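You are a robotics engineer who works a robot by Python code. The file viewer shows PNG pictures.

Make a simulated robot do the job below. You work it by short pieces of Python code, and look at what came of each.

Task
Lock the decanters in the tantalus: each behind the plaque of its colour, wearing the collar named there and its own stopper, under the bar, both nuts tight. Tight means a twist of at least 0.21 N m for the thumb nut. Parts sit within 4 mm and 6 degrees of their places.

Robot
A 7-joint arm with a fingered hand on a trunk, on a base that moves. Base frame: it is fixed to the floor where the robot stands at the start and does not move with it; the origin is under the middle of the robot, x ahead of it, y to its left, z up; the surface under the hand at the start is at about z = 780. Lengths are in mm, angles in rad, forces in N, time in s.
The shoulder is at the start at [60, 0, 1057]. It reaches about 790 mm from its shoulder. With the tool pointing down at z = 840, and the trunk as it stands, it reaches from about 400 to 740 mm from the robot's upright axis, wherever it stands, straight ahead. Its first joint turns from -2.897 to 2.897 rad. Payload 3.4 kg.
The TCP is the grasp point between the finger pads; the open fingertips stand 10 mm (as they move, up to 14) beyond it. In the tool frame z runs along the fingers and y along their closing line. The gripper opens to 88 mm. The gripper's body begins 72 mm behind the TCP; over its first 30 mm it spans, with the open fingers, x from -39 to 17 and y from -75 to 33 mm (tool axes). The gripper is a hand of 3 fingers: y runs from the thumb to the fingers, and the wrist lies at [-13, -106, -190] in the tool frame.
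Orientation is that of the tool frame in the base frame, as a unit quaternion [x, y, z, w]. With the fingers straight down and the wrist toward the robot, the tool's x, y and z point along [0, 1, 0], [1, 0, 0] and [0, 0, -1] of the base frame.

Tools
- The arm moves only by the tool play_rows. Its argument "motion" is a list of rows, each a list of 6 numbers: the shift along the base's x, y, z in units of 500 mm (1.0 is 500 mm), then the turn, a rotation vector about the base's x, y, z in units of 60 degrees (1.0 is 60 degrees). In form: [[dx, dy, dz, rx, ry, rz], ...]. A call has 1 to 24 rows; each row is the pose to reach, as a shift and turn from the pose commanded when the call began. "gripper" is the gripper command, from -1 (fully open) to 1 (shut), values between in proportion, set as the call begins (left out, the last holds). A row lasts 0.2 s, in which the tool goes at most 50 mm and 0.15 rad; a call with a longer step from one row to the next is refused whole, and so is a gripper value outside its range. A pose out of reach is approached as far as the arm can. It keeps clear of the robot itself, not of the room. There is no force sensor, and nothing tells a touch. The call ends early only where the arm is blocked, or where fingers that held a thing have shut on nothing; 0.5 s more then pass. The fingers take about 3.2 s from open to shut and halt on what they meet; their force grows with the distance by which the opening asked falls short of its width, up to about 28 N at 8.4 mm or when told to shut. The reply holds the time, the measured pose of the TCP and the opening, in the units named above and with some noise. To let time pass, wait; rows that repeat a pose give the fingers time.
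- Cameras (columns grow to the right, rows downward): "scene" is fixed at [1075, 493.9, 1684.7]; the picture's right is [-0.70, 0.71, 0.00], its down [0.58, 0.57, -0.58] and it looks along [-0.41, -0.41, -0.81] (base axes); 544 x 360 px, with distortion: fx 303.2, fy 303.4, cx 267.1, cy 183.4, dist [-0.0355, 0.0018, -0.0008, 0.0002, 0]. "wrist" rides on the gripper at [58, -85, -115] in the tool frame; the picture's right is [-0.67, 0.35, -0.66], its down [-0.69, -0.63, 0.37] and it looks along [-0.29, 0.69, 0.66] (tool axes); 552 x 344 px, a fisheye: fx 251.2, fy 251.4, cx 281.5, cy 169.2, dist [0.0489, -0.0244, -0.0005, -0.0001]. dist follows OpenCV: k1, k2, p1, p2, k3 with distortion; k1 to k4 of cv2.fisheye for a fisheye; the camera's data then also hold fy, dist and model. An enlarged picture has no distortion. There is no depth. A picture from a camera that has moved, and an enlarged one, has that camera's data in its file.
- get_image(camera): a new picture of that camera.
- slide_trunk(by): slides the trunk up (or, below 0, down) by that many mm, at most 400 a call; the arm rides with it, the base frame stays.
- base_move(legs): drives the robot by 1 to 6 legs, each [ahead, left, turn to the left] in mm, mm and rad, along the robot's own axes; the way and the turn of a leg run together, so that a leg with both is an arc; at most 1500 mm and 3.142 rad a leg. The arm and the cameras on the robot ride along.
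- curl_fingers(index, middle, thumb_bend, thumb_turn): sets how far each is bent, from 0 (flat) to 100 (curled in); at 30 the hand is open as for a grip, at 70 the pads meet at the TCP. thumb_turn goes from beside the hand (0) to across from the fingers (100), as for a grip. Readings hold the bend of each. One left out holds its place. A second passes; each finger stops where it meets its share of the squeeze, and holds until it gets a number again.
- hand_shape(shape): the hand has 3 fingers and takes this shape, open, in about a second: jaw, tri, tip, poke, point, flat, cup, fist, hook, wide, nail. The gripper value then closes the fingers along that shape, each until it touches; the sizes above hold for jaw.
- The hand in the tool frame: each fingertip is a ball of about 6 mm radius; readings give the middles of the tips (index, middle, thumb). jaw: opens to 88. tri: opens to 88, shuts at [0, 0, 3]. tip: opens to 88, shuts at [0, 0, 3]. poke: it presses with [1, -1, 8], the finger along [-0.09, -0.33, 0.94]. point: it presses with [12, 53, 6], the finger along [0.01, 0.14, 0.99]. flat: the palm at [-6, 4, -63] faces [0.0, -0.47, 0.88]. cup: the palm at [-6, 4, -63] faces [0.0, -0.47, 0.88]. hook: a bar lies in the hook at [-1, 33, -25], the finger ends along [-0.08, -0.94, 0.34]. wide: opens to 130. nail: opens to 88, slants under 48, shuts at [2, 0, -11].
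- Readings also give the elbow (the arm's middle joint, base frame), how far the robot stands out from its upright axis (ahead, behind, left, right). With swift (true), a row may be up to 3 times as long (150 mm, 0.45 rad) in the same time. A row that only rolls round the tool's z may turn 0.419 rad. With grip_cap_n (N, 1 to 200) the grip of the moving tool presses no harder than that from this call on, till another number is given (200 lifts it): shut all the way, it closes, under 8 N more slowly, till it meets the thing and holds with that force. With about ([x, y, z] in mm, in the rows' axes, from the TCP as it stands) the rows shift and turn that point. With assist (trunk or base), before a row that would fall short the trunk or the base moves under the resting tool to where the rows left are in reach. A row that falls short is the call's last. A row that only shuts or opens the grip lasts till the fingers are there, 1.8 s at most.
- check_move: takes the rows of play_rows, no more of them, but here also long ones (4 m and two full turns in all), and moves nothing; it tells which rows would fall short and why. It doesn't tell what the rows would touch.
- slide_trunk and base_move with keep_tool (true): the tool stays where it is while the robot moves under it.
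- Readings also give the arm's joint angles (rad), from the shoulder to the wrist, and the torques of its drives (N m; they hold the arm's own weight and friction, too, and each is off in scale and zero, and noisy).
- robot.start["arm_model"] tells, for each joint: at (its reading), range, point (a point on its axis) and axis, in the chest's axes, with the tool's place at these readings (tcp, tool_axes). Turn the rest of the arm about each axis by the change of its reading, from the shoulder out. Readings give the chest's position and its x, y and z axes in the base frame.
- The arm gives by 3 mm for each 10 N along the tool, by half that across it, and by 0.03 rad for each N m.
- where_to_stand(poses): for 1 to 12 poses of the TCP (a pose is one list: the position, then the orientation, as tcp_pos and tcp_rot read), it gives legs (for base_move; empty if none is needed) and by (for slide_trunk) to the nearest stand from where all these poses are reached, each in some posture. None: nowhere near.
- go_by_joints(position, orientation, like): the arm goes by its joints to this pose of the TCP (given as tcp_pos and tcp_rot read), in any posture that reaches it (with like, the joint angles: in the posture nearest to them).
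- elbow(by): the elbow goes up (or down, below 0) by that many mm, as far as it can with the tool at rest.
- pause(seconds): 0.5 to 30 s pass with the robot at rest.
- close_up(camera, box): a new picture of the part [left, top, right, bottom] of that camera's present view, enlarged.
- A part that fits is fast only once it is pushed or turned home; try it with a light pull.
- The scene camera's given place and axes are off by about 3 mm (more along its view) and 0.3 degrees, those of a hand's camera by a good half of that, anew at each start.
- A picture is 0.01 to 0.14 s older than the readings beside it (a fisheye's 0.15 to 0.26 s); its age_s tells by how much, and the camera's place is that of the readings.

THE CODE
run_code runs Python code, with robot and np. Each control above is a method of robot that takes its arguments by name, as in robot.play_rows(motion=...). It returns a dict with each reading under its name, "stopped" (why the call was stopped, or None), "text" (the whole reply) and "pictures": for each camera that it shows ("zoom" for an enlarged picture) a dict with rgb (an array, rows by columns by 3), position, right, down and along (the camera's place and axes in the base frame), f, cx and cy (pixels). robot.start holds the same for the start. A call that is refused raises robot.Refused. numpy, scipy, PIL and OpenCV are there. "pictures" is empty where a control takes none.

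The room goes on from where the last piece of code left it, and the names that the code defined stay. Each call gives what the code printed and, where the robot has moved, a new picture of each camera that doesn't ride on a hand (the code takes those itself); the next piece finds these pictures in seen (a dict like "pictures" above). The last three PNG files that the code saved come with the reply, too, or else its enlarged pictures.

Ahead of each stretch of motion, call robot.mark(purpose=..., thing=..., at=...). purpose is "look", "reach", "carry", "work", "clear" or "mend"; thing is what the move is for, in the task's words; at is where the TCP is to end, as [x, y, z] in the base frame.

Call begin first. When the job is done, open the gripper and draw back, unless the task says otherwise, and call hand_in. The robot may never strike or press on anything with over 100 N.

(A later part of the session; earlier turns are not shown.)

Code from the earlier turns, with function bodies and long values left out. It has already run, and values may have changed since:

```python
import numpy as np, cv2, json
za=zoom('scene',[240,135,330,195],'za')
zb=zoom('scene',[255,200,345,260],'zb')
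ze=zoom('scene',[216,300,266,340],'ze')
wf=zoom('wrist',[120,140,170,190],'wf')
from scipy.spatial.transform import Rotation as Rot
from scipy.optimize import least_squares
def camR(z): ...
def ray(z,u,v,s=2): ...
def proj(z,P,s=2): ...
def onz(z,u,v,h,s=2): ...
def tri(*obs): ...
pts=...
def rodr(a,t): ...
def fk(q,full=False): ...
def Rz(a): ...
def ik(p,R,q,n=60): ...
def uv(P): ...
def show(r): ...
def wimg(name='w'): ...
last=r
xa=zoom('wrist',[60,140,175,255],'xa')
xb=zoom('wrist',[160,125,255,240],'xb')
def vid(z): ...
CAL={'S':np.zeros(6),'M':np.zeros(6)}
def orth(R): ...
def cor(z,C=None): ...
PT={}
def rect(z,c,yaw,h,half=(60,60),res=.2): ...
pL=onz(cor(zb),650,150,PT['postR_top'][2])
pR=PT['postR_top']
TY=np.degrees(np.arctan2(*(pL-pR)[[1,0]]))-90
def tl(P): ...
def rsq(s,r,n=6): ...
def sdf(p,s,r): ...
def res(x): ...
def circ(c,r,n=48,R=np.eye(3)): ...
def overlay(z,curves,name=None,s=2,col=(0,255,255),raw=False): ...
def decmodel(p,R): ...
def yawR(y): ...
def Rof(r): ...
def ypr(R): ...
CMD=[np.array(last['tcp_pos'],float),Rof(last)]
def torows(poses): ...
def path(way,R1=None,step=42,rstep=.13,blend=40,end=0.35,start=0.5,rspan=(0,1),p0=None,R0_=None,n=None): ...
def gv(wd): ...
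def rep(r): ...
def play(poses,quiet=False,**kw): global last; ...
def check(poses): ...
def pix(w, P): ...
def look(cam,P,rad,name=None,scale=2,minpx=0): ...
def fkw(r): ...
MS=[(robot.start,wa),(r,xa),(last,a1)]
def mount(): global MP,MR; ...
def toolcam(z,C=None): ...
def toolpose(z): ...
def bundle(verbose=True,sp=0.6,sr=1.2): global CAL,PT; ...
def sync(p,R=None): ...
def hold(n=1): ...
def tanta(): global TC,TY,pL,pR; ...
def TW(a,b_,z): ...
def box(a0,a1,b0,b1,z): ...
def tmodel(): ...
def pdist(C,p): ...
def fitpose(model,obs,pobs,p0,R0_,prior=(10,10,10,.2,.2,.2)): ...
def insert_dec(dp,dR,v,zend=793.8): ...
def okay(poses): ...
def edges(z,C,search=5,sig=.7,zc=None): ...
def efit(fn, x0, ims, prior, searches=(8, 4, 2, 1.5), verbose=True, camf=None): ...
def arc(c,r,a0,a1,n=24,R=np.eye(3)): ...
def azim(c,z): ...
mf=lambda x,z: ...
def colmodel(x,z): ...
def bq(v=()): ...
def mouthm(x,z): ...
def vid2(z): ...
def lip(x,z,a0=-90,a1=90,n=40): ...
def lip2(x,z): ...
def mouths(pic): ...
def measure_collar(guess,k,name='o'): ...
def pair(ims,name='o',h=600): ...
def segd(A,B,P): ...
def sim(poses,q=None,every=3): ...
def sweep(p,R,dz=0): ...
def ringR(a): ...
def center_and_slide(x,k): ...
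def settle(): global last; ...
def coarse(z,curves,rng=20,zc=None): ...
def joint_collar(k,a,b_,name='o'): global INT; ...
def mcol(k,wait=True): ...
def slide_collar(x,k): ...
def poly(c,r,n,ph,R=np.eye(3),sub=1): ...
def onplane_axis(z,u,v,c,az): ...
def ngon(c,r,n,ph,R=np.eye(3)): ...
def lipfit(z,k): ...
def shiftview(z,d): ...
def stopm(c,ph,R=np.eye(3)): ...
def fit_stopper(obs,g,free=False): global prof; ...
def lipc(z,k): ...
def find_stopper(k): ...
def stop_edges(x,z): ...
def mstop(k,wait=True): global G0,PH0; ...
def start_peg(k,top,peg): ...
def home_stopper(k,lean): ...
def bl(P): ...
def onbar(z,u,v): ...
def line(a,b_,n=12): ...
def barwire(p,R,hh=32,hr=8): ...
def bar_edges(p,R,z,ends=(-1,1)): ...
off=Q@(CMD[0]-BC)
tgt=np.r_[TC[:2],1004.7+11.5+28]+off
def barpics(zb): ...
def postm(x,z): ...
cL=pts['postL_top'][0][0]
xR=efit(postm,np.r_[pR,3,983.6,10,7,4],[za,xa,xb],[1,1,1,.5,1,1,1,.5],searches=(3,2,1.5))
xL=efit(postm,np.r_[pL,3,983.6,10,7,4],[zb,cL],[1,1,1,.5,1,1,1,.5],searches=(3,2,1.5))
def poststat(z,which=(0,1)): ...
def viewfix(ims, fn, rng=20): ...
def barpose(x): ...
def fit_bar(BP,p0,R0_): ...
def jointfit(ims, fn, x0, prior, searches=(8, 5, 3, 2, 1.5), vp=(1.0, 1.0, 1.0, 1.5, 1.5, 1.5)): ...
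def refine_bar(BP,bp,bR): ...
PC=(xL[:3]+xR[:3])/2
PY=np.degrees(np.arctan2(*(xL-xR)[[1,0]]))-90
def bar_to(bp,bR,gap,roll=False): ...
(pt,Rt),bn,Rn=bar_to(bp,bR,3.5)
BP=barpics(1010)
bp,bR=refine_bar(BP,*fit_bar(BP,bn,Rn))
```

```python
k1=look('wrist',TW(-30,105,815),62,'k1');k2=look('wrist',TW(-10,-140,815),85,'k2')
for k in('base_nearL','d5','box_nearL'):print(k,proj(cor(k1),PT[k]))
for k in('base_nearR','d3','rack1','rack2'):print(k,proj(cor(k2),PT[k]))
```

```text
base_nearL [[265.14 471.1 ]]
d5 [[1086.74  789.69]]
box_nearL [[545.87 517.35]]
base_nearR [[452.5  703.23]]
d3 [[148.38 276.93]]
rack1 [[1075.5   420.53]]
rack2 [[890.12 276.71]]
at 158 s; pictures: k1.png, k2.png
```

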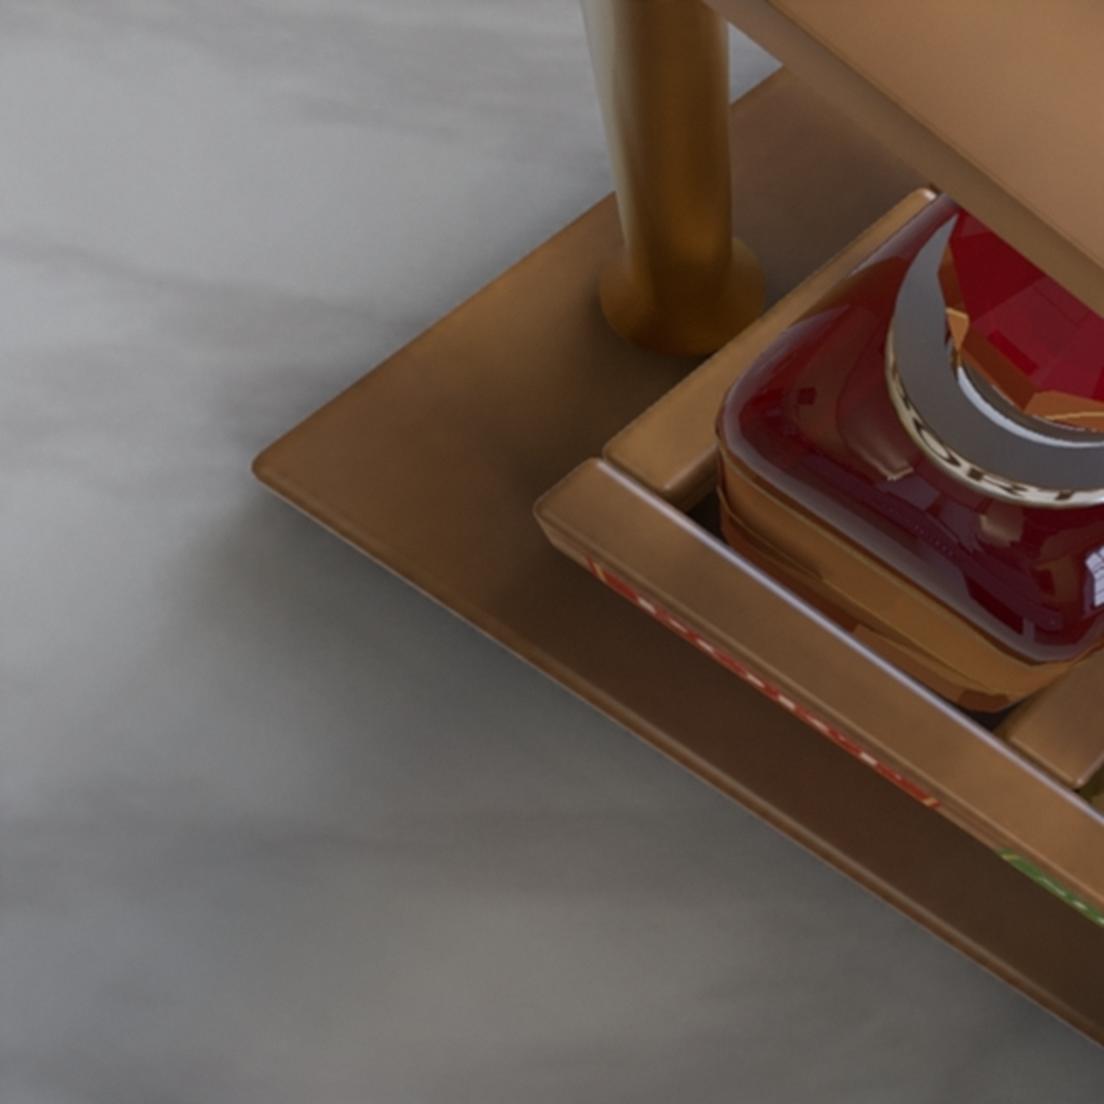

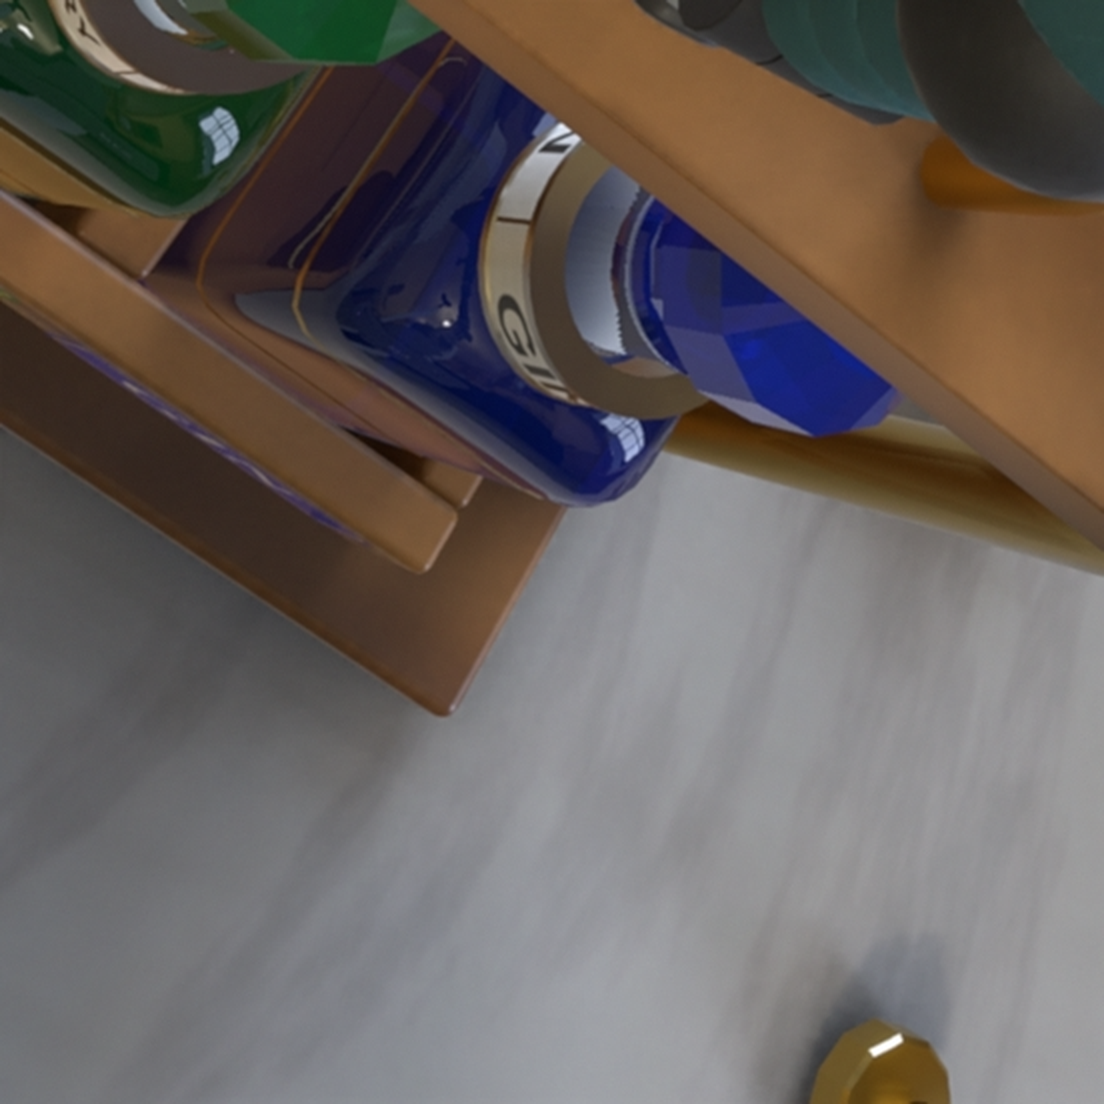

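```python
def jointfit(ims,fn,x0,prior,searches=(8,5,3,2,1.5),vp=(1.,1.,1.,1.5,1.5,1.5),pobs=()):
    v=vid(ims[0]);x0=np.array(x0,float);X=np.r_[CAL.get(v,np.zeros(6)),x0]
    for S in searches:
        CAL[v]=X[:6];zs=[cor(z) for z in ims]
        D=[[edges(z,C,S,zc=zs[i]) for C in fn(X[6:],i,zs[i])] for i,z in enumerate(ims)]
        def res(X):
            C_=dict(CAL);C_[v]=X[:6];o=[]
            for i,(z,d) in enumerate(zip(ims,D)):
                zc=cor(z,C_);o+=[(((proj(zc,C,1)-E)*n).sum(1))[ok] for C,(E,n,ok) in zip(fn(X[6:],i,zs[i]),d)]
            r=np.concatenate(o);c=max(S/5,.5);r=np.sign(r)*c*np.sqrt(np.log1p((r/c)**2))
            return np.concatenate([r]+[(proj(cor(z,C_),P)[0]-[u,v_])*.5 for z,P,u,v_ in pobs]+[X[:6]/vp,(X[6:]-x0)/prior])
        s=least_squares(res,X,max_nfev=30);X=s.x
    CAL[v]=X[:6];print('view',X[:6],'x',X[6:],'inl',np.mean(np.abs(s.fun)<.5).round(2),len(s.fun),[proj(cor(z),P)[0]-[u,v_] for z,P,u,v_ in pobs]);return X[6:]
def shaft(z,j,z0,z1,sides=(1,-1)):
    x=(xL,xR)[j];c=np.array([x[0],x[1],0.]);n=Rz(azim(c,z))@[0,1,0]
    return [line(c+s*n*6.4+[0,0,z0],c+s*n*6.4+[0,0,z1],25) for s in sides]
def fn(x,i,z):
    cs=bar_edges(*barpose(x),z,((1,-1)[i%2],))
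    return cs+(poststat(z,(i%2,)) if i>1 else shaft(z,0,850,965) if i==0 else shaft(z,1,900,940))
PO=[(k1,PT['base_nearL'],255,468),(k1,PT['d5'],1079,789),(k2,PT['base_nearR'],450,709),(k2,PT['d3'],142,280)]
x=jointfit(BP,fn,np.r_[bp,Rot.from_matrix(Rz(-TY)@bR).as_rotvec(degrees=True)],[5,5,5,3,5,3],pobs=PO)
bp,bR=barpose(x)
for s,X in((1,xL),(-1,xR)): print('under hole - stud top',Rz(-TY)@(bp+bR@[0,s*130.2,-11.5]-X[:3]))
pair([overlay(z,fn(x,i,cor(z))) for i,z in enumerate(BP[:2])],'o',700)
```

```text
view [-0.85  0.58 -0.5   0.82 -1.02 -0.1 ] x [ 665.48  175.55 1020.55   -0.17    0.13    0.19] inl 0.81 398 [array([ 3.02, -0.96]), array([ 3.33, -0.94]), array([-0.9 , -0.81]), array([ 2.6, -2.5])]
under hole - stud top [-0.27  0.37  3.65]
under hole - stud top [0.38 0.46 4.63]
at 158 s; pictures: o.png
```

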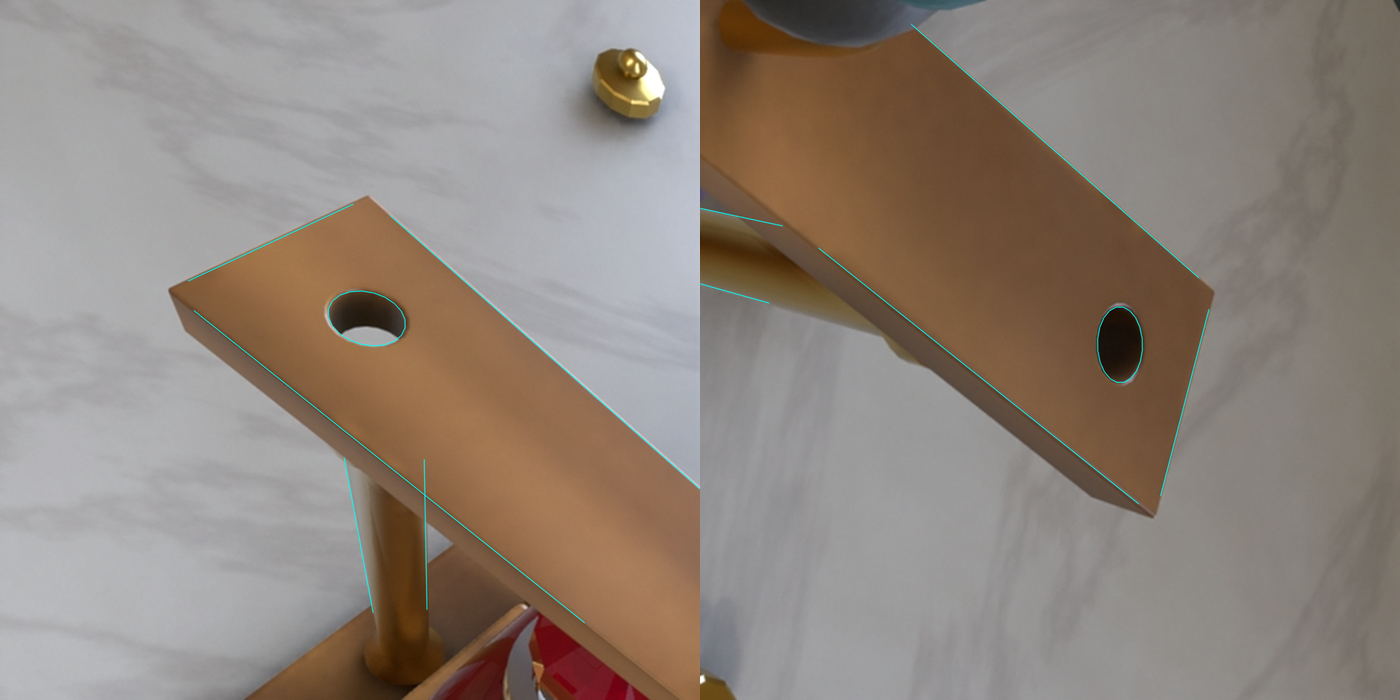

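```python
P=[bar_to(bp,bR,g_)[0] for g_ in(2,0,-3,-6)];_,bn,Rn=bar_to(bp,bR,-6)
play(P);settle()
BP=barpics(1000);M=bar_edges(bn,Rn,None)
pair([overlay(z,M)[200:900,200:1000] for z in BP[:2]]+[overlay(z,M)[:,300:800] for z in BP[2:]],'o',450)
```

```text
t 159.1 stop None tcp [666.7, 176.6, 1051.9] ypr [-23.93   4.97   8.98] err [ 0.97 -0.52  0.59] [ 0.18  0.16 -0.19] w 9.5 
   q [-0.819, -0.344, -0.613, 2.145, -0.372, 0.845, 0.401] tau [-0.07, -3.77, 1.63, -4.74, -0.11, -0.38, 0.02] chest 1057.5 
   tips [[2.5, 10.5, 2.8], [-9.9, 10.9, 2.5], [-1.1, -12.0, 2.0]]
at 160 s; pictures: scene, o.png
```

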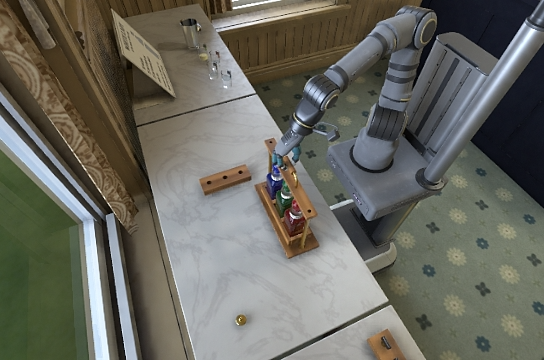

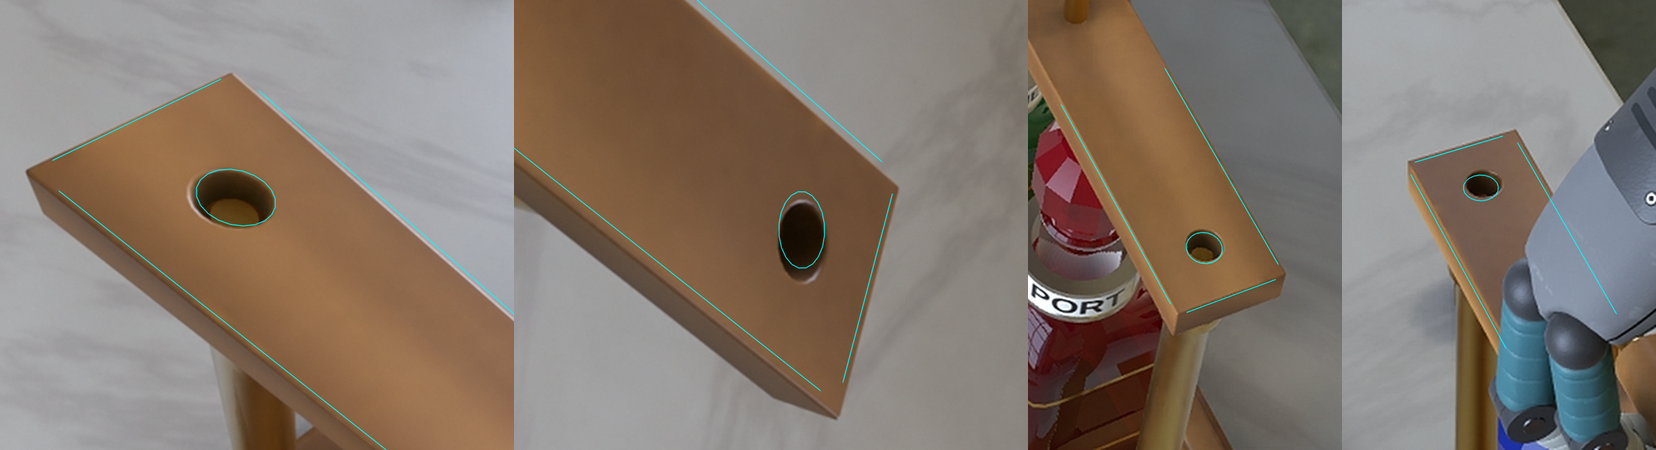

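```python
p0=CMD[0].copy()
play([(p0-[0,0,z],CMD[1]) for z in (4,9,13,16)]);settle()
BP=barpics(998);M=bar_edges(np.r_[PC[:2],995.6],Rz(PY),None)
pair([overlay(z,M)[200:900,200:1000] for z in BP[:2]]+[overlay(z,M)[:,300:800] for z in BP[2:]],'o',450)
nL=look('wrist',PT['nutL']-[0,0,10],32);nR=look('wrist',[492,-54,792],32)
pair([nL['rgb'],nR['rgb']],'o2',552)
```

```text
t 160.7 stop None tcp [664.9, 177.2, 1035.8] ypr [-23.93   4.91   9.08] err [-0.83  0.08  0.49] [ 0.12  0.26 -0.18] w 9.5 
   q [-0.812, -0.33, -0.62, 2.183, -0.372, 0.792, 0.405] tau [-0.06, -3.15, 1.84, -4.68, -0.14, -0.41, 0.1] chest 1057.5 
   tips [[2.5, 10.5, 2.8], [-9.9, 10.9, 2.5], [-1.1, -12.0, 2.0]]
at 161 s; pictures: scene, o.png, o2.png
```

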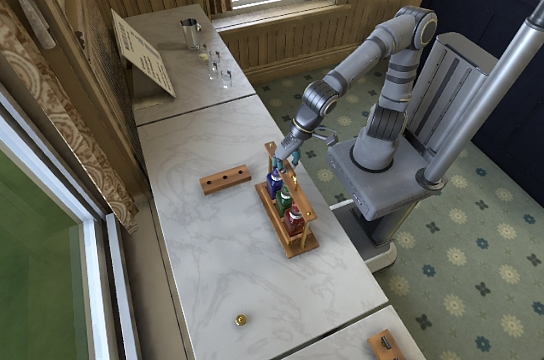

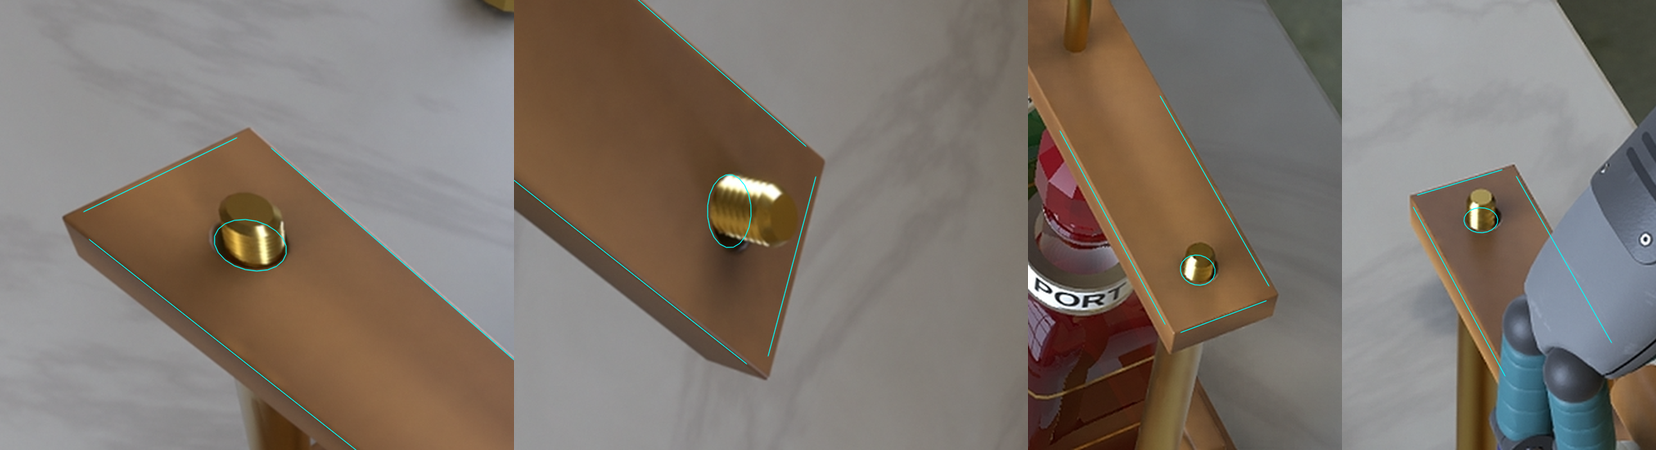

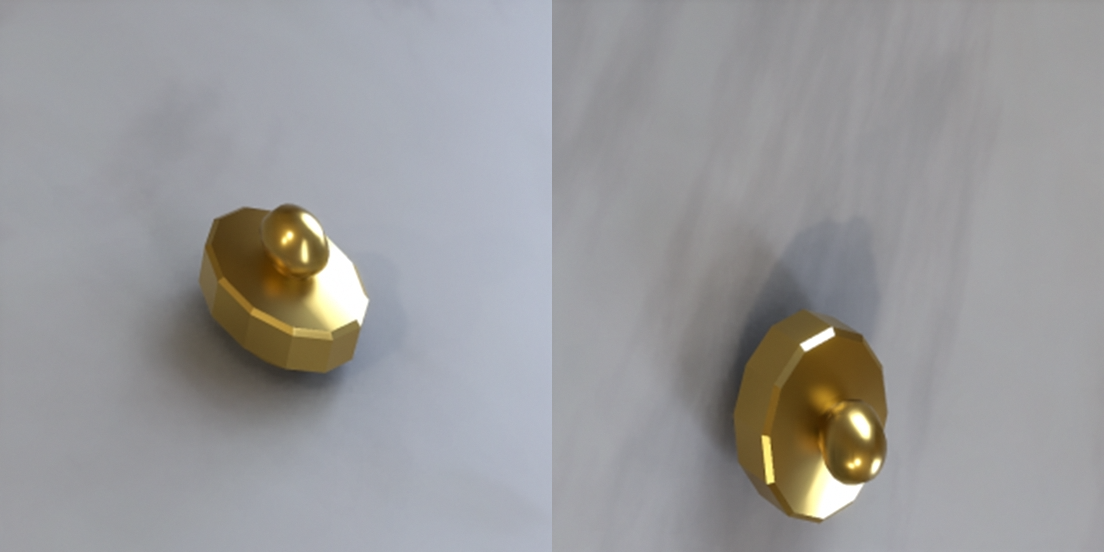

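```python
robot.mark(purpose='clear',thing='bar',at=(CMD[0]+[0,0,50]).tolist())
play([(CMD[0]-[0,0,.5],CMD[1])]*2,gripper=gv(46))
def nutfit(obs,balls,x0):
    def res(x):
        o=[]
        for z,k,L in obs:
            Q=proj(cor(z),poly([x[0],x[1],x[3+k]],x[5],12,x[2]))
            for q in L: e=Q-q;o+=list(e[np.linalg.norm(e,axis=1).argmin()])
        for z,u,v in balls:o+=list(proj(cor(z),[x[0],x[1],x[6]])[0]-[u,v])
        return o
    b_=min((least_squares(res,np.r_[x0,ph,794,786,15.5,802],loss='soft_l1',f_scale=2) for ph in range(0,30,6)),key=lambda s:s.cost);print(b_.x,np.sqrt(np.mean(b_.fun**2)));return b_.x
NL=nutfit([(nL,0,[(438,572),(501,636),(584,672),(662,680),(722,654),(410,508)]),(nL,1,[(426,628),(488,696),(570,734),(648,746),(708,720)]),(ze,0,[(452,362),(466,411),(503,446),(554,451),(599,428),(627,385),(634,336),(619,291),(586,261),(539,253),(493,271),(461,311)])],[(nL,590,480),(ze,540,338)],PT['nutL'][:2])
NR=nutfit([(nR,0,[(494,692),(444,770),(420,868),(428,966),(558,652)]),(nR,1,[(440,656),(390,732),(364,828),(502,618)]),(wf,0,[(423,508),(431,580),(481,638),(559,672),(641,670),(707,634),(740,573)]),(wf,1,[(411,605),(460,668),(541,701),(623,701)])],[(nR,604,882),(wf,604,510)],[492,-54])
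print(tl(np.r_[NL[:2],0]),tl(np.r_[NR[:2],0]))
```

```text
t 162.9 stop None tcp [665.9, 176.3, 1035.6] ypr [-23.93   4.97   8.98] err [ 0.17 -0.82  0.79] [ 0.18  0.16 -0.19] w 44.7 
   q [-0.812, -0.326, -0.621, 2.185, -0.372, 0.787, 0.405] tau [-0.26, -2.98, 1.69, -4.46, -0.08, -0.27, 0.05] chest 1057.5 
   tips [[4.4, 29.0, 4.1], [-8.7, 29.6, 3.2], [-0.6, -29.2, 3.2]]
[999.25 319.04  -7.33 794.48 786.35  14.29 803.84] 3.0077676284827257
[492.95 -52.99  32.62 793.49 784.9   14.42 802.06] 2.444097755285552
[249.89 264.17   0.  ] [ -68.02 -277.75    0.  ]
at 163 s; pictures: scene
```

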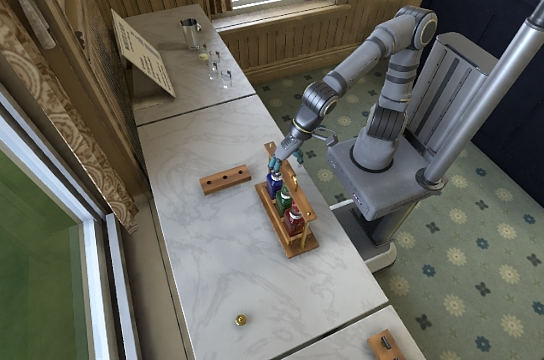

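```python
NT=np.array([-1.8,-1.0,3.0])
Rc=yawR(15);nc=np.r_[NR[:2],790.0];gp=nc-Rc@NT
up=CMD[0]-CMD[1]@[0,0,50]
P=path([up,TW(-55,-215,1080),np.r_[gp[:2],960],gp+[0,0,42]],Rc,rspan=(.12,.75),blend=[30,70,60])
q=sim(P+[(gp,Rc)],every=3);okay(P+[(gp,Rc)])
print('stroke')
for X in(xR,xL):
    q=sim([(np.r_[X[:2],1015],yawR(TY+y)) for y in range(0,111,10)],np.array(last['joint angles']),every=20)
    q=sim([(np.r_[X[:2],1015],yawR(TY+y)) for y in range(110,-121,-10)],q,every=3)
robot.mark(purpose='reach',thing='thumb nut',at=gp.tolist())
play(P,gripper=gv(44));settle()
def nut_edges(x,z,full=False):
    # x: centre of band top, tilt x,y, phase
    R=Rot.from_rotvec([x[3],x[4],0],degrees=True).as_matrix();out=[];az=azim(G0,z)
    for h,r,lo,hi in((0,14.3,0,100),(1,13.3,0,181),(-8.3,14.3,0,80)):
        E=ngon(x[:3]+R@[0,0,h],r,12,x[5],R)
        out+=[E[i] for i in range(12) if lo<=abs((PH0+30*i+15-az)%360-180)<hi]
    return out
e1=look('wrist',nc,45);MS.append((last,e1));G0=np.r_[NR[:2],794];PH0=NR[2]
x0=np.r_[G0,0,0,PH0];x0[:3]+=coarse(e1,nut_edges(x0,cor(e1)),25)
xn=efit(nut_edges,x0,[e1],[.5,.5,.5,.1,.1,5],searches=(4,3,2));overlay(e1,nut_edges(xn,cor(e1)),'e1');
```

```text
0 [   3.    2. 1055.] -24.0 [-0.81 -0.34 -0.61  2.13 -0.36  0.85  0.39] 0.0 elbow [-365.  -97. 1312.] forearm-post [289, 301] hand [177, 192] cam [267, 202]
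3 [ -19.  -91. 1082.] -15.0 [-0.76 -0.56 -0.79  2.12 -0.34  0.94 -0.05] 0.0 elbow [-407. -140. 1291.] forearm-post [295, 386] hand [159, 280] cam [240, 286]
6 [ -52. -207. 1064.] 0.0 [-0.77 -0.73 -1.16  2.02 -0.27  1.03 -0.73] 0.0 elbow [-433. -177. 1261.] forearm-post [315, 484] hand [169, 376] cam [239, 393]
9 [ -67. -269.  960.] 15.0 [-0.97 -0.85 -1.65  1.98 -0.26  0.97 -1.29] 0.0 elbow [-420. -224. 1227.] forearm-post [295, 516] hand [163, 413] cam [234, 445]
12 [ -68. -276.  850.] 15.0 [-1.13 -1.01 -1.95  2.01 -0.39  0.75 -1.39] 0.0 elbow [-404. -260. 1186.] forearm-post [266, 504] hand [182, 426] cam [229, 447]
14 [ -68. -276.  793.] 15.0 [-1.21 -1.12 -2.09  1.97 -0.47  0.65 -1.42] 0.0 elbow [-394. -278. 1155.] forearm-post [264, 503] hand [212, 439] cam [229, 447]
stroke
0 [   0. -130. 1015.] -23.0 [-0.72 -0.54 -0.95  2.32 -0.5   0.55  0.06] 0.0 elbow [-406. -138. 1291.] forearm-post [227, 355] hand [91, 286] cam [162, 253]
11 [   0. -130. 1015.] 87.0 [-1.76 -0.9  -1.7   1.57 -0.27  1.62 -1.82] 0.0 elbow [-264. -236. 1216.] forearm-post [226, 411] hand [91, 272] cam [162, 382]
0 [   0. -130. 1015.] 87.0 [-1.76 -0.89 -1.71  1.57 -0.26  1.62 -1.82] 0.0 elbow [-264. -235. 1217.] forearm-post [226, 411] hand [91, 272] cam [162, 382]
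3 [   0. -130. 1015.] 57.0 [-1.5  -0.78 -1.63  1.78 -0.14  1.28 -1.51] 0.0 elbow [-316. -227. 1241.] forearm-post [227, 418] hand [91, 278] cam [162, 364]
6 [   0. -130. 1015.] 27.0 [-1.17 -0.6  -1.47  2.02 -0.    0.93 -1.21] 0.0 elbow [-361. -187. 1273.] forearm-post [227, 407] hand [91, 283] cam [162, 329]
9 [   0. -130. 1015.] -3.0 [-0.71 -0.42 -1.07  2.23  0.11  0.63 -0.83] 0.0 elbow [-387. -122. 1302.] forearm-post [227, 380] hand [91, 286] cam [162, 284]
12 [   0. -130. 1015.] -33.0 [-0.14 -0.34 -0.44  2.35 -0.14  0.46 -0.03] 0.0 elbow [-393.  -64. 1313.] forearm-post [227, 341] hand [91, 286] cam [162, 238]
15 [   0. -130. 1015.] -63.0 [ 0.26 -0.29  0.11  2.33 -0.54  0.6   0.93] 0.0 elbow [-377.  -26. 1316.] forearm-post [227, 298] hand [91, 276] cam [162, 207]
18 [   0. -130. 1015.] -93.0 [ 0.39 -0.14  0.37  2.19 -0.69  0.96  1.59] 0.0 elbow [-339.  -27. 1319.] forearm-post [227, 264] hand [91, 253] cam [162, 206]
21 [   0. -130. 1015.] -123.0 [ 0.38  0.08  0.43  1.97 -0.68  1.34  2.05] 0.0 elbow [-286.  -45. 1314.] forearm-post [227, 253] hand [91, 243] cam [162, 236]
23 [   0. -130. 1015.] -143.0 [ 0.25  0.21  0.29  1.81 -0.59  1.54  2.29] 0.0 elbow [-253.  -51. 1305.] forearm-post [227, 261] hand [91, 247] cam [162, 266]
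0 [  -0.  130. 1015.] -23.0 [-0.79 -0.17 -0.19  2.22 -0.67  0.64  1.06] 0.0 elbow [-342.  -53. 1319.] forearm-post [336, 227] hand [265, 91] cam [352, 162]
11 [  -0.  130. 1015.] 87.0 [-0.86  0.33 -0.8   1.75  0.86  1.45 -2.08] 0.0 elbow [-251.   26. 1296.] forearm-post [264, 227] hand [253, 91] cam [206, 162]
0 [  -0.  130. 1015.] 87.0 [-0.79  0.31 -0.7   1.75  0.83  1.43 -2.06] 0.0 elbow [-250.   18. 1297.] forearm-post [264, 227] hand [253, 91] cam [206, 162]
3 [  -0.  130. 1015.] 57.0 [-0.83  0.06 -0.67  2.    0.78  1.   -1.62] 0.0 elbow [-294.  -23. 1315.] forearm-post [253, 227] hand [243, 91] cam [236, 162]
6 [  -0.  130. 1015.] 27.0 [-0.85 -0.15 -0.54  2.18  0.48  0.58 -0.91] 0.0 elbow [-331.  -59. 1319.] forearm-post [270, 227] hand [251, 91] cam [282, 162]
9 [  -0.  130. 1015.] -3.0 [-0.54 -0.2  -0.08  2.26 -0.2   0.45  0.27] 0.0 elbow [-353.  -52. 1319.] forearm-post [307, 227] hand [266, 91] cam [327, 162]
12 [  -0.  130. 1015.] -33.0 [-0.34 -0.13  0.28  2.18 -0.66  0.72  1.24] 0.0 elbow [-344.  -32. 1320.] forearm-post [350, 227] hand [265, 91] cam [362, 162]
15 [  -0.  130. 1015.] -63.0 [-0.36  0.05  0.38  2.   -0.74  1.13  1.79] 0.0 elbow [-302.  -12. 1316.] forearm-post [384, 227] hand [268, 91] cam [381, 162]
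18 [  -0.  130. 1015.] -93.0 [-0.51  0.25  0.25  1.75 -0.64  1.48  2.17] 0.0 elbow [-259.   15. 1301.] forearm-post [394, 227] hand [272, 91] cam [382, 162]
21 [  -0.  130. 1015.] -123.0 [-0.85  0.43 -0.23  1.5  -0.34  1.7   2.41] 0.0 elbow [-241.   60. 1279.] forearm-post [396, 227] hand [278, 91] cam [364, 162]
23 [  -0.  130. 1015.] -143.0 [-1.08  0.61 -0.7   1.36 -0.    1.82  2.48] 0.0 elbow [-239.  101. 1255.] forearm-post [396, 226] hand [281, 91] cam [342, 162]
t 166.3 stop None tcp [493.1, -50.2, 836.0] ypr [14.95  0.23  0.11] err [-0.35  0.79  1.  ] [ 0.23  0.11 -0.05] w 43.6 
   q [-1.079, -1.225, -1.854, 2.0, -0.707, 0.819, -1.175] tau [-0.51, 6.75, 5.83, -0.56, 0.19, -0.15, 0.11] chest 1057.1 
   tips [[5.0, 28.3, 4.1], [-8.9, 28.7, 2.7], [0.5, -28.3, 3.5]]
efit [490.32 -52.09 795.94   0.01   0.03  33.64] n 88 inl 0.84
at 167 s; pictures: scene, e1.png
```

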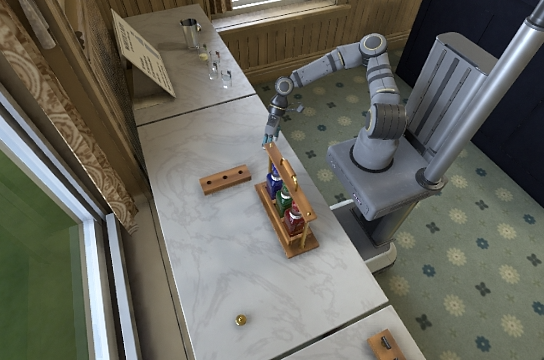

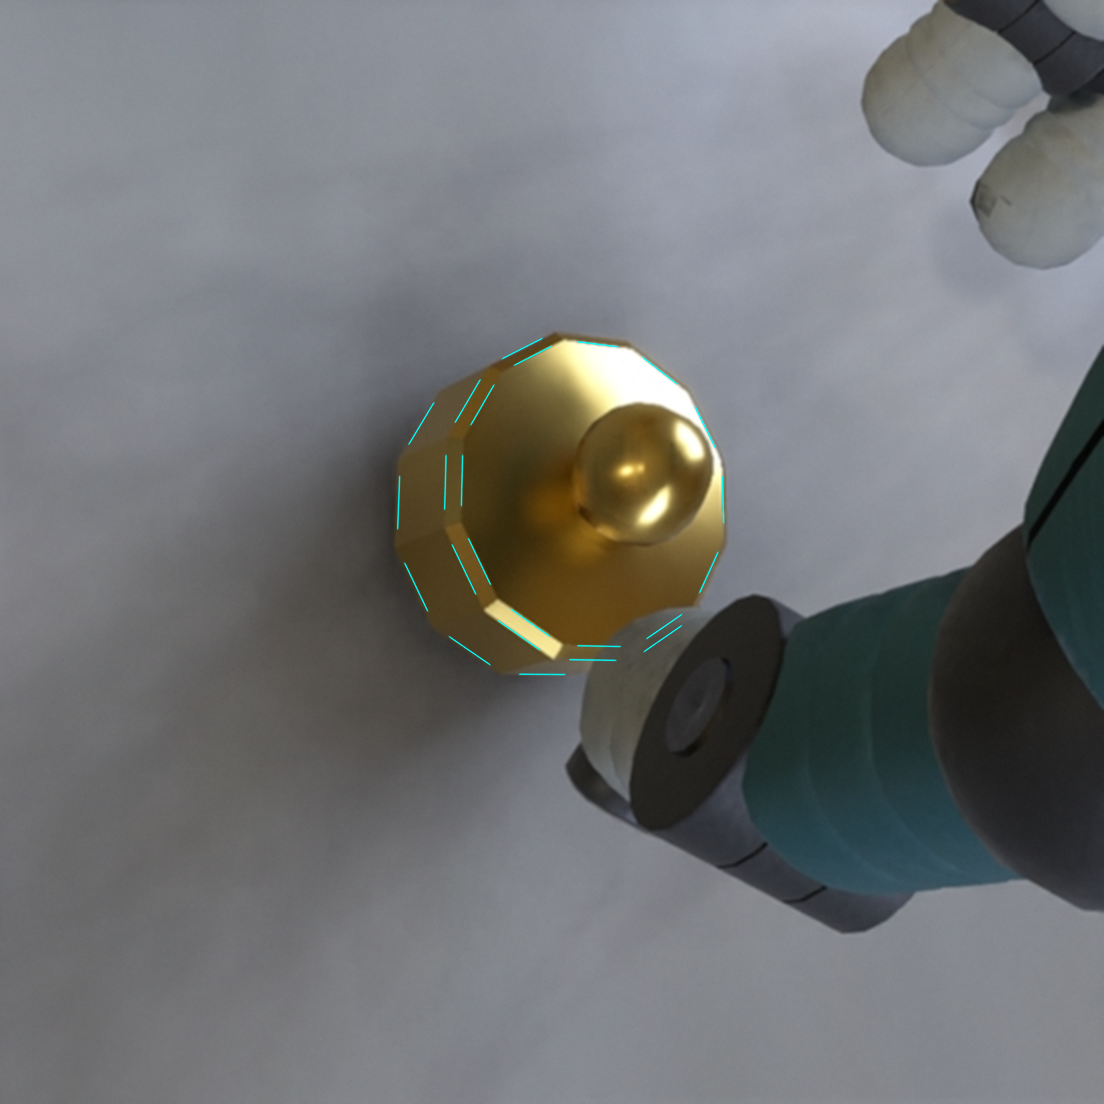

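```python
c=onz(cor(e1),*proj(cor(e1),xn[:3])[0],794.6);p,R=toolpose(e1);print(c,p-CMD[0]);sync(p,R)
gp=c-[0,0,4.2]-Rc@NT
play(path([gp],Rc,step=15),gripper=gv(38))
play(hold(),gripper=1,grip_cap_n=14)
assert 14<last['width']<30
g1=look('wrist',gp,40)
Rt=yawR(TY+10);tgt=xR[:3]+[0,0,11.3+8]-Rt@NT
P=path([np.r_[CMD[0][:2],1060],np.r_[tgt[:2],1065],tgt],Rt,blend=[80,35],step=38,rspan=(.2,.8),start=.35)
print(len(P));okay(P)
robot.mark(purpose='carry',thing='thumb nut',at=(tgt-[0,0,10]).tolist())
play(P);settle()
c1=look('wrist',xR[:3]+[0,0,8],42,'c1');c2=look('scene',xR[:3]+[0,0,12],55,'c2')
```

```text
[491.13 -52.38 794.6 ] [-0.99 -0.16 -1.61]
t 168.1 stop None tcp [492.8, -51.0, 794.4] ypr [14.95  0.23  0.11] err [ 1.17 -0.61  1.  ] [ 0.23  0.11 -0.05] w 37.9 
   q [-1.141, -1.246, -1.984, 1.974, -0.7, 0.724, -1.248] tau [0.05, 7.75, 5.89, -0.07, 0.22, -0.09, 0.04] chest 1056.2 
   tips [[4.8, 24.7, 4.0], [-9.1, 25.1, 3.0], [0.1, -24.9, 2.6]]
t 169.2 stop None tcp [492.6, -51.4, 794.4] ypr [14.95  0.23  0.11] err [ 0.97 -1.01  1.  ] [ 0.23  0.11 -0.05] w 22.4 
   q [-1.141, -1.246, -1.983, 1.972, -0.7, 0.726, -1.248] tau [-0.18, 6.9, 5.88, -0.3, 0.25, -0.11, 0.03] chest 1056.1 
   tips [[5.2, 15.5, 3.2], [-9.0, 16.4, 3.3], [0.4, -20.9, 2.1]]
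14
t 172.5 stop None tcp [617.7, 58.1, 1030.7] ypr [-13.32  -0.09  -0.07] err [2.49 1.07 3.59] [-0.09 -0.07 -0.03] w 20.5 
   q [-0.71, -0.503, -0.97, 2.246, -0.222, 0.604, -0.342] tau [-0.39, -0.84, 2.71, -4.11, 0.1, -0.45, 0.03] chest 1057.6 
   tips [[4.9, 16.1, 3.7], [-9.9, 15.9, 2.4], [-0.8, -18.2, 2.5]]
at 173 s; pictures: scene, c1.png, c2.png
```

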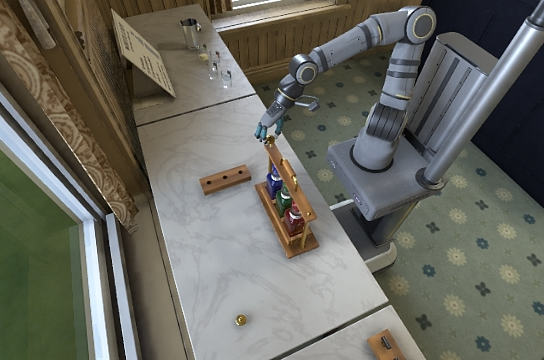

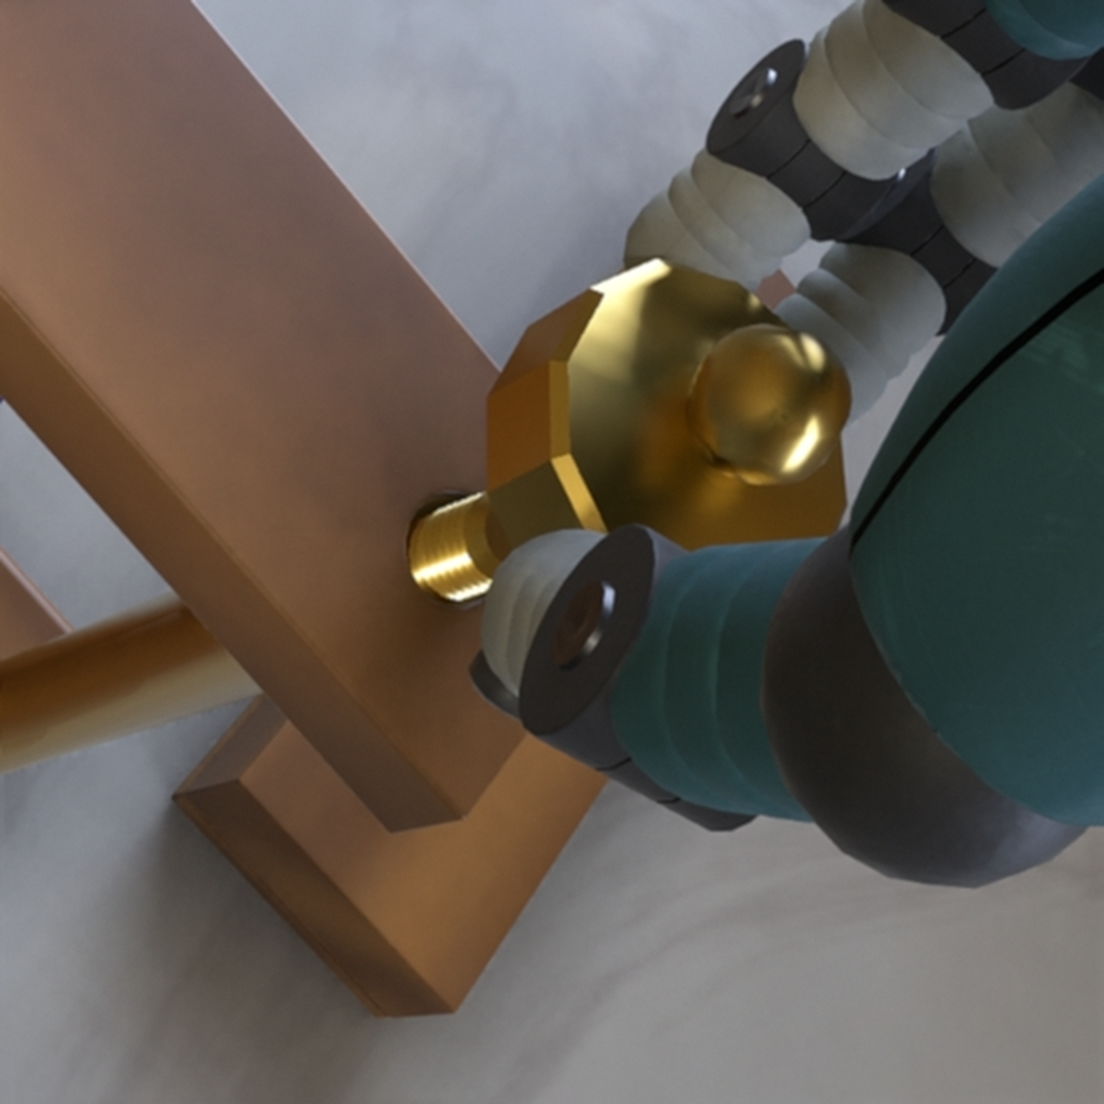

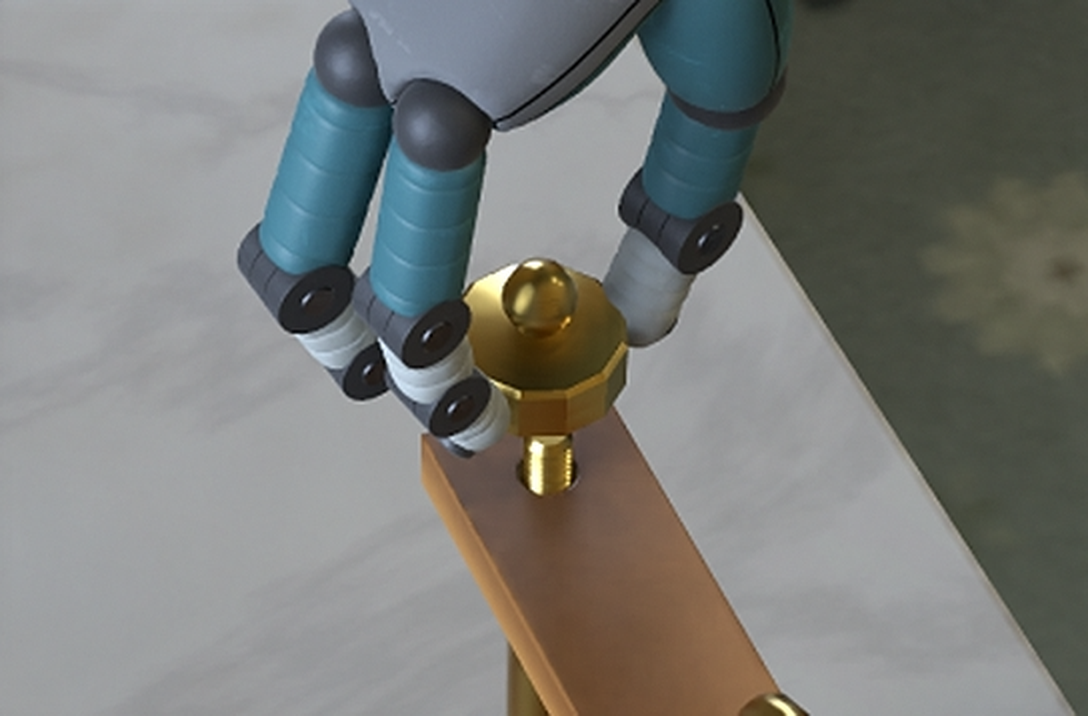

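```python
sL=look('scene',xL[:3],55)
def fitbar_scene(ims):
    y=efit(lambda x,z:bar_edges(np.r_[x[:2],995.6],Rz(x[2]),z),np.r_[PC[:2],PY],ims,[1,1,.3],searches=(4,2,1.5));return np.r_[y[:2],995.6],Rz(y[2])
BPOS=fitbar_scene([sL,c2]);print(tl(BPOS[0]))
def studstat(z,j,stud=True):
    X=(xL,xR)[j];s=(1,-1)[j];c=np.array([X[0],X[1],0.]);a=azim(c,z);n=Rz(a)@[0,1,0];p,R=BPOS
    cs=[line([t*15.75,s*85,0],[t*15.75,s*143,0],20)@R.T+p for t in(1,-1)]+[line([-14,s*145.8,0],[14,s*145.8,0],14)@R.T+p,arc(p+R@[0,s*130.2,0],4.75,a+100,a+260,12)]
    if stud: cs+=[line(c+t*n*3.95+[0,0,996.5],c+t*n*3.95+[0,0,1002],8) for t in(1,-1)]
    return cs+shaft(z,j,880,950)
def mnut(j,a,b_,ph,pobs=()):
    global G0,PH0
    CAL[vid(a)]=np.zeros(6);shiftview(a,coarse(a,studstat(cor(a),j),20))
    p,R=toolpose(a);G0=p+R@(NT-[0,0,4.2]);best=None
    for PH0 in ph+np.array([0,-7.5,7.5,15]):
        x0=np.r_[G0,0,0,PH0];x0[:3]+=coarse(a,nut_edges(x0,cor(a)),16)
        xw=efit(nut_edges,x0,[a],[1,1,1,4,4,10],searches=(6,3,2),verbose=False)
        zc=cor(a);sc=sum((np.abs(((proj(zc,C,1)-E)*n).sum(1))[ok]<.6).sum() for C in nut_edges(xw,zc) for E,n,ok in [edges(a,C,2)])
        if best is None or sc>best[0]: best=(sc,xw)
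    xw=best[1];PH0=xw[5];print('wrist',best)
    x0=xw.copy();x0[:3]+=coarse(b_,nut_edges(x0,cor(b_)),12)
    xs=efit(nut_edges,x0,[b_],[.3,.3,.3,1,1,1],searches=(3,2))
    P,e=tri((cor(a),*proj(cor(a),xw[:3])[0]),(cor(b_),*proj(cor(b_),xs[:3])[0]))
    fn=lambda x,i,z:nut_edges(x,z)+studstat(z,j)
    x=jointfit([a,b_],fn,np.r_[P,xw[3:]],[3,3,3,4,4,5],searches=(6,4,2,1.5),pobs=pobs)
    nR_=Rot.from_rotvec([x[3],x[4],0],degrees=True).as_matrix();foot=x[:3]-nR_@[0,0,15.5]
    p,R=toolpose(a);print('foot-stud',foot-(xL,xR)[j][:3],'in tool',R.T@(x[:3]-p),'tool-cmd',p-CMD[0])
    pair([overlay(a,fn(x,0,cor(a)))[150:880,150:950],overlay(b_,fn(x,1,cor(b_)),s=3)[300:900,560:1080]],h=650)
    return x,foot,nR_
xn,foot,nR_=mnut(1,c1,c2,33.6-15+TY+10,[(c1,PT['rack2'],241,781),(c1,PT['rack1'],456,1011),(c1,PT['rack2b'],173,797)])
```

```text
efit [664.65 175.49 -22.98] n 110 inl 0.88
[ -0.67   0.01 995.6 ]
wrist (np.int64(55), array([ 614.53,   57.47, 1032.84,   -2.56,    1.96,    3.24]))
efit [ 617.57   56.9  1031.58   -2.42    1.28    2.98] n 88 inl 0.59
view [-0.08  0.11  0.72  0.43 -1.29  1.2 ] x [ 616.29   55.74 1029.81   -2.7     0.87    3.01] inl 0.83 360 [array([-0.24, -0.86]), array([-0.07, -0.04]), array([-0.84,  2.01])]
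foot-stud [ 2.23 -0.49  9.52] in tool [-1.86 -0.25 -0.16] tool-cmd [1.76 0.47 2.55]
at 173 s; pictures: o.png
```

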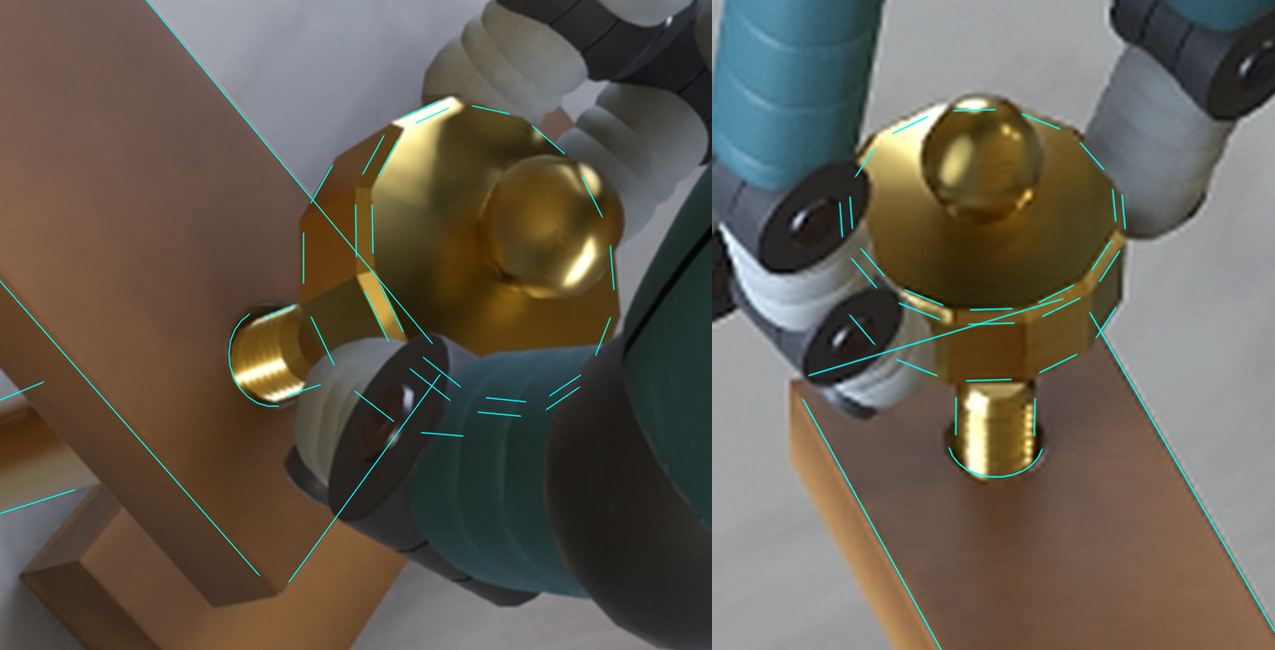

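```python
sync(*toolpose(c1))
def nut_to(j,foot,nR_,gap):
    Q=nR_.T;return ((xL,xR)[j][:3]+[0,0,gap]+Q@(CMD[0]-foot),Q@CMD[1])
P=[nut_to(1,foot,nR_,g_) for g_ in(6,3,1,-1,-2.5)]
play(P);settle();rep(last)
c1=look('wrist',xR[:3]+[0,0,4],42);c2=look('scene',xR[:3]+[0,0,8],55)
xn,foot,nR_=mnut(1,c1,c2,xn[5])
```

```text
t 174.6 stop None tcp [613.6, 56.7, 1017.7] ypr [-13.32   2.68  -0.8 ] err [-0.9  -0.56 -0.04] [0.06 0.2  0.07] w 20.2 
   q [-0.77, -0.52, -1.07, 2.26, -0.183, 0.583, -0.394] tau [0.7, 0.29, 2.41, -4.31, -0.25, -0.46, -0.01] chest 1057.6 
   tips [[4.9, 16.1, 3.7], [-9.9, 15.9, 2.4], [-0.8, -18.2, 2.5]]
t 175.1 stop None tcp [613.7, 56.9, 1017.5] ypr [-13.32   2.68  -0.8 ] err [-0.8  -0.36 -0.24] [0.06 0.2  0.07] w 21.1 
   q [-0.766, -0.52, -1.068, 2.262, -0.185, 0.583, -0.394] tau [1.04, -0.29, 2.29, -4.05, -0.37, -0.17, 0.01] chest 1057.6 
   tips [[4.8, 16.1, 3.7], [-9.1, 15.5, 3.5], [-0.8, -18.2, 2.5]]
wrist (np.int64(59), array([ 611.25,   56.83, 1019.82,    5.11,   -0.22,    2.96]))
efit [ 614.89   56.1  1018.38    3.46   -0.35    2.78] n 94 inl 0.63
view [-0.06 -0.43  1.05  1.71 -0.74  1.28] x [ 613.38   54.79 1016.07    4.04   -0.77    2.38] inl 0.74 347 []
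foot-stud [-0.23  0.37 -4.2 ] in tool [-1.76 -0.75 -0.11] tool-cmd [ 0.02 -0.93 -1.69]
at 175 s; pictures: scene, o.png
```

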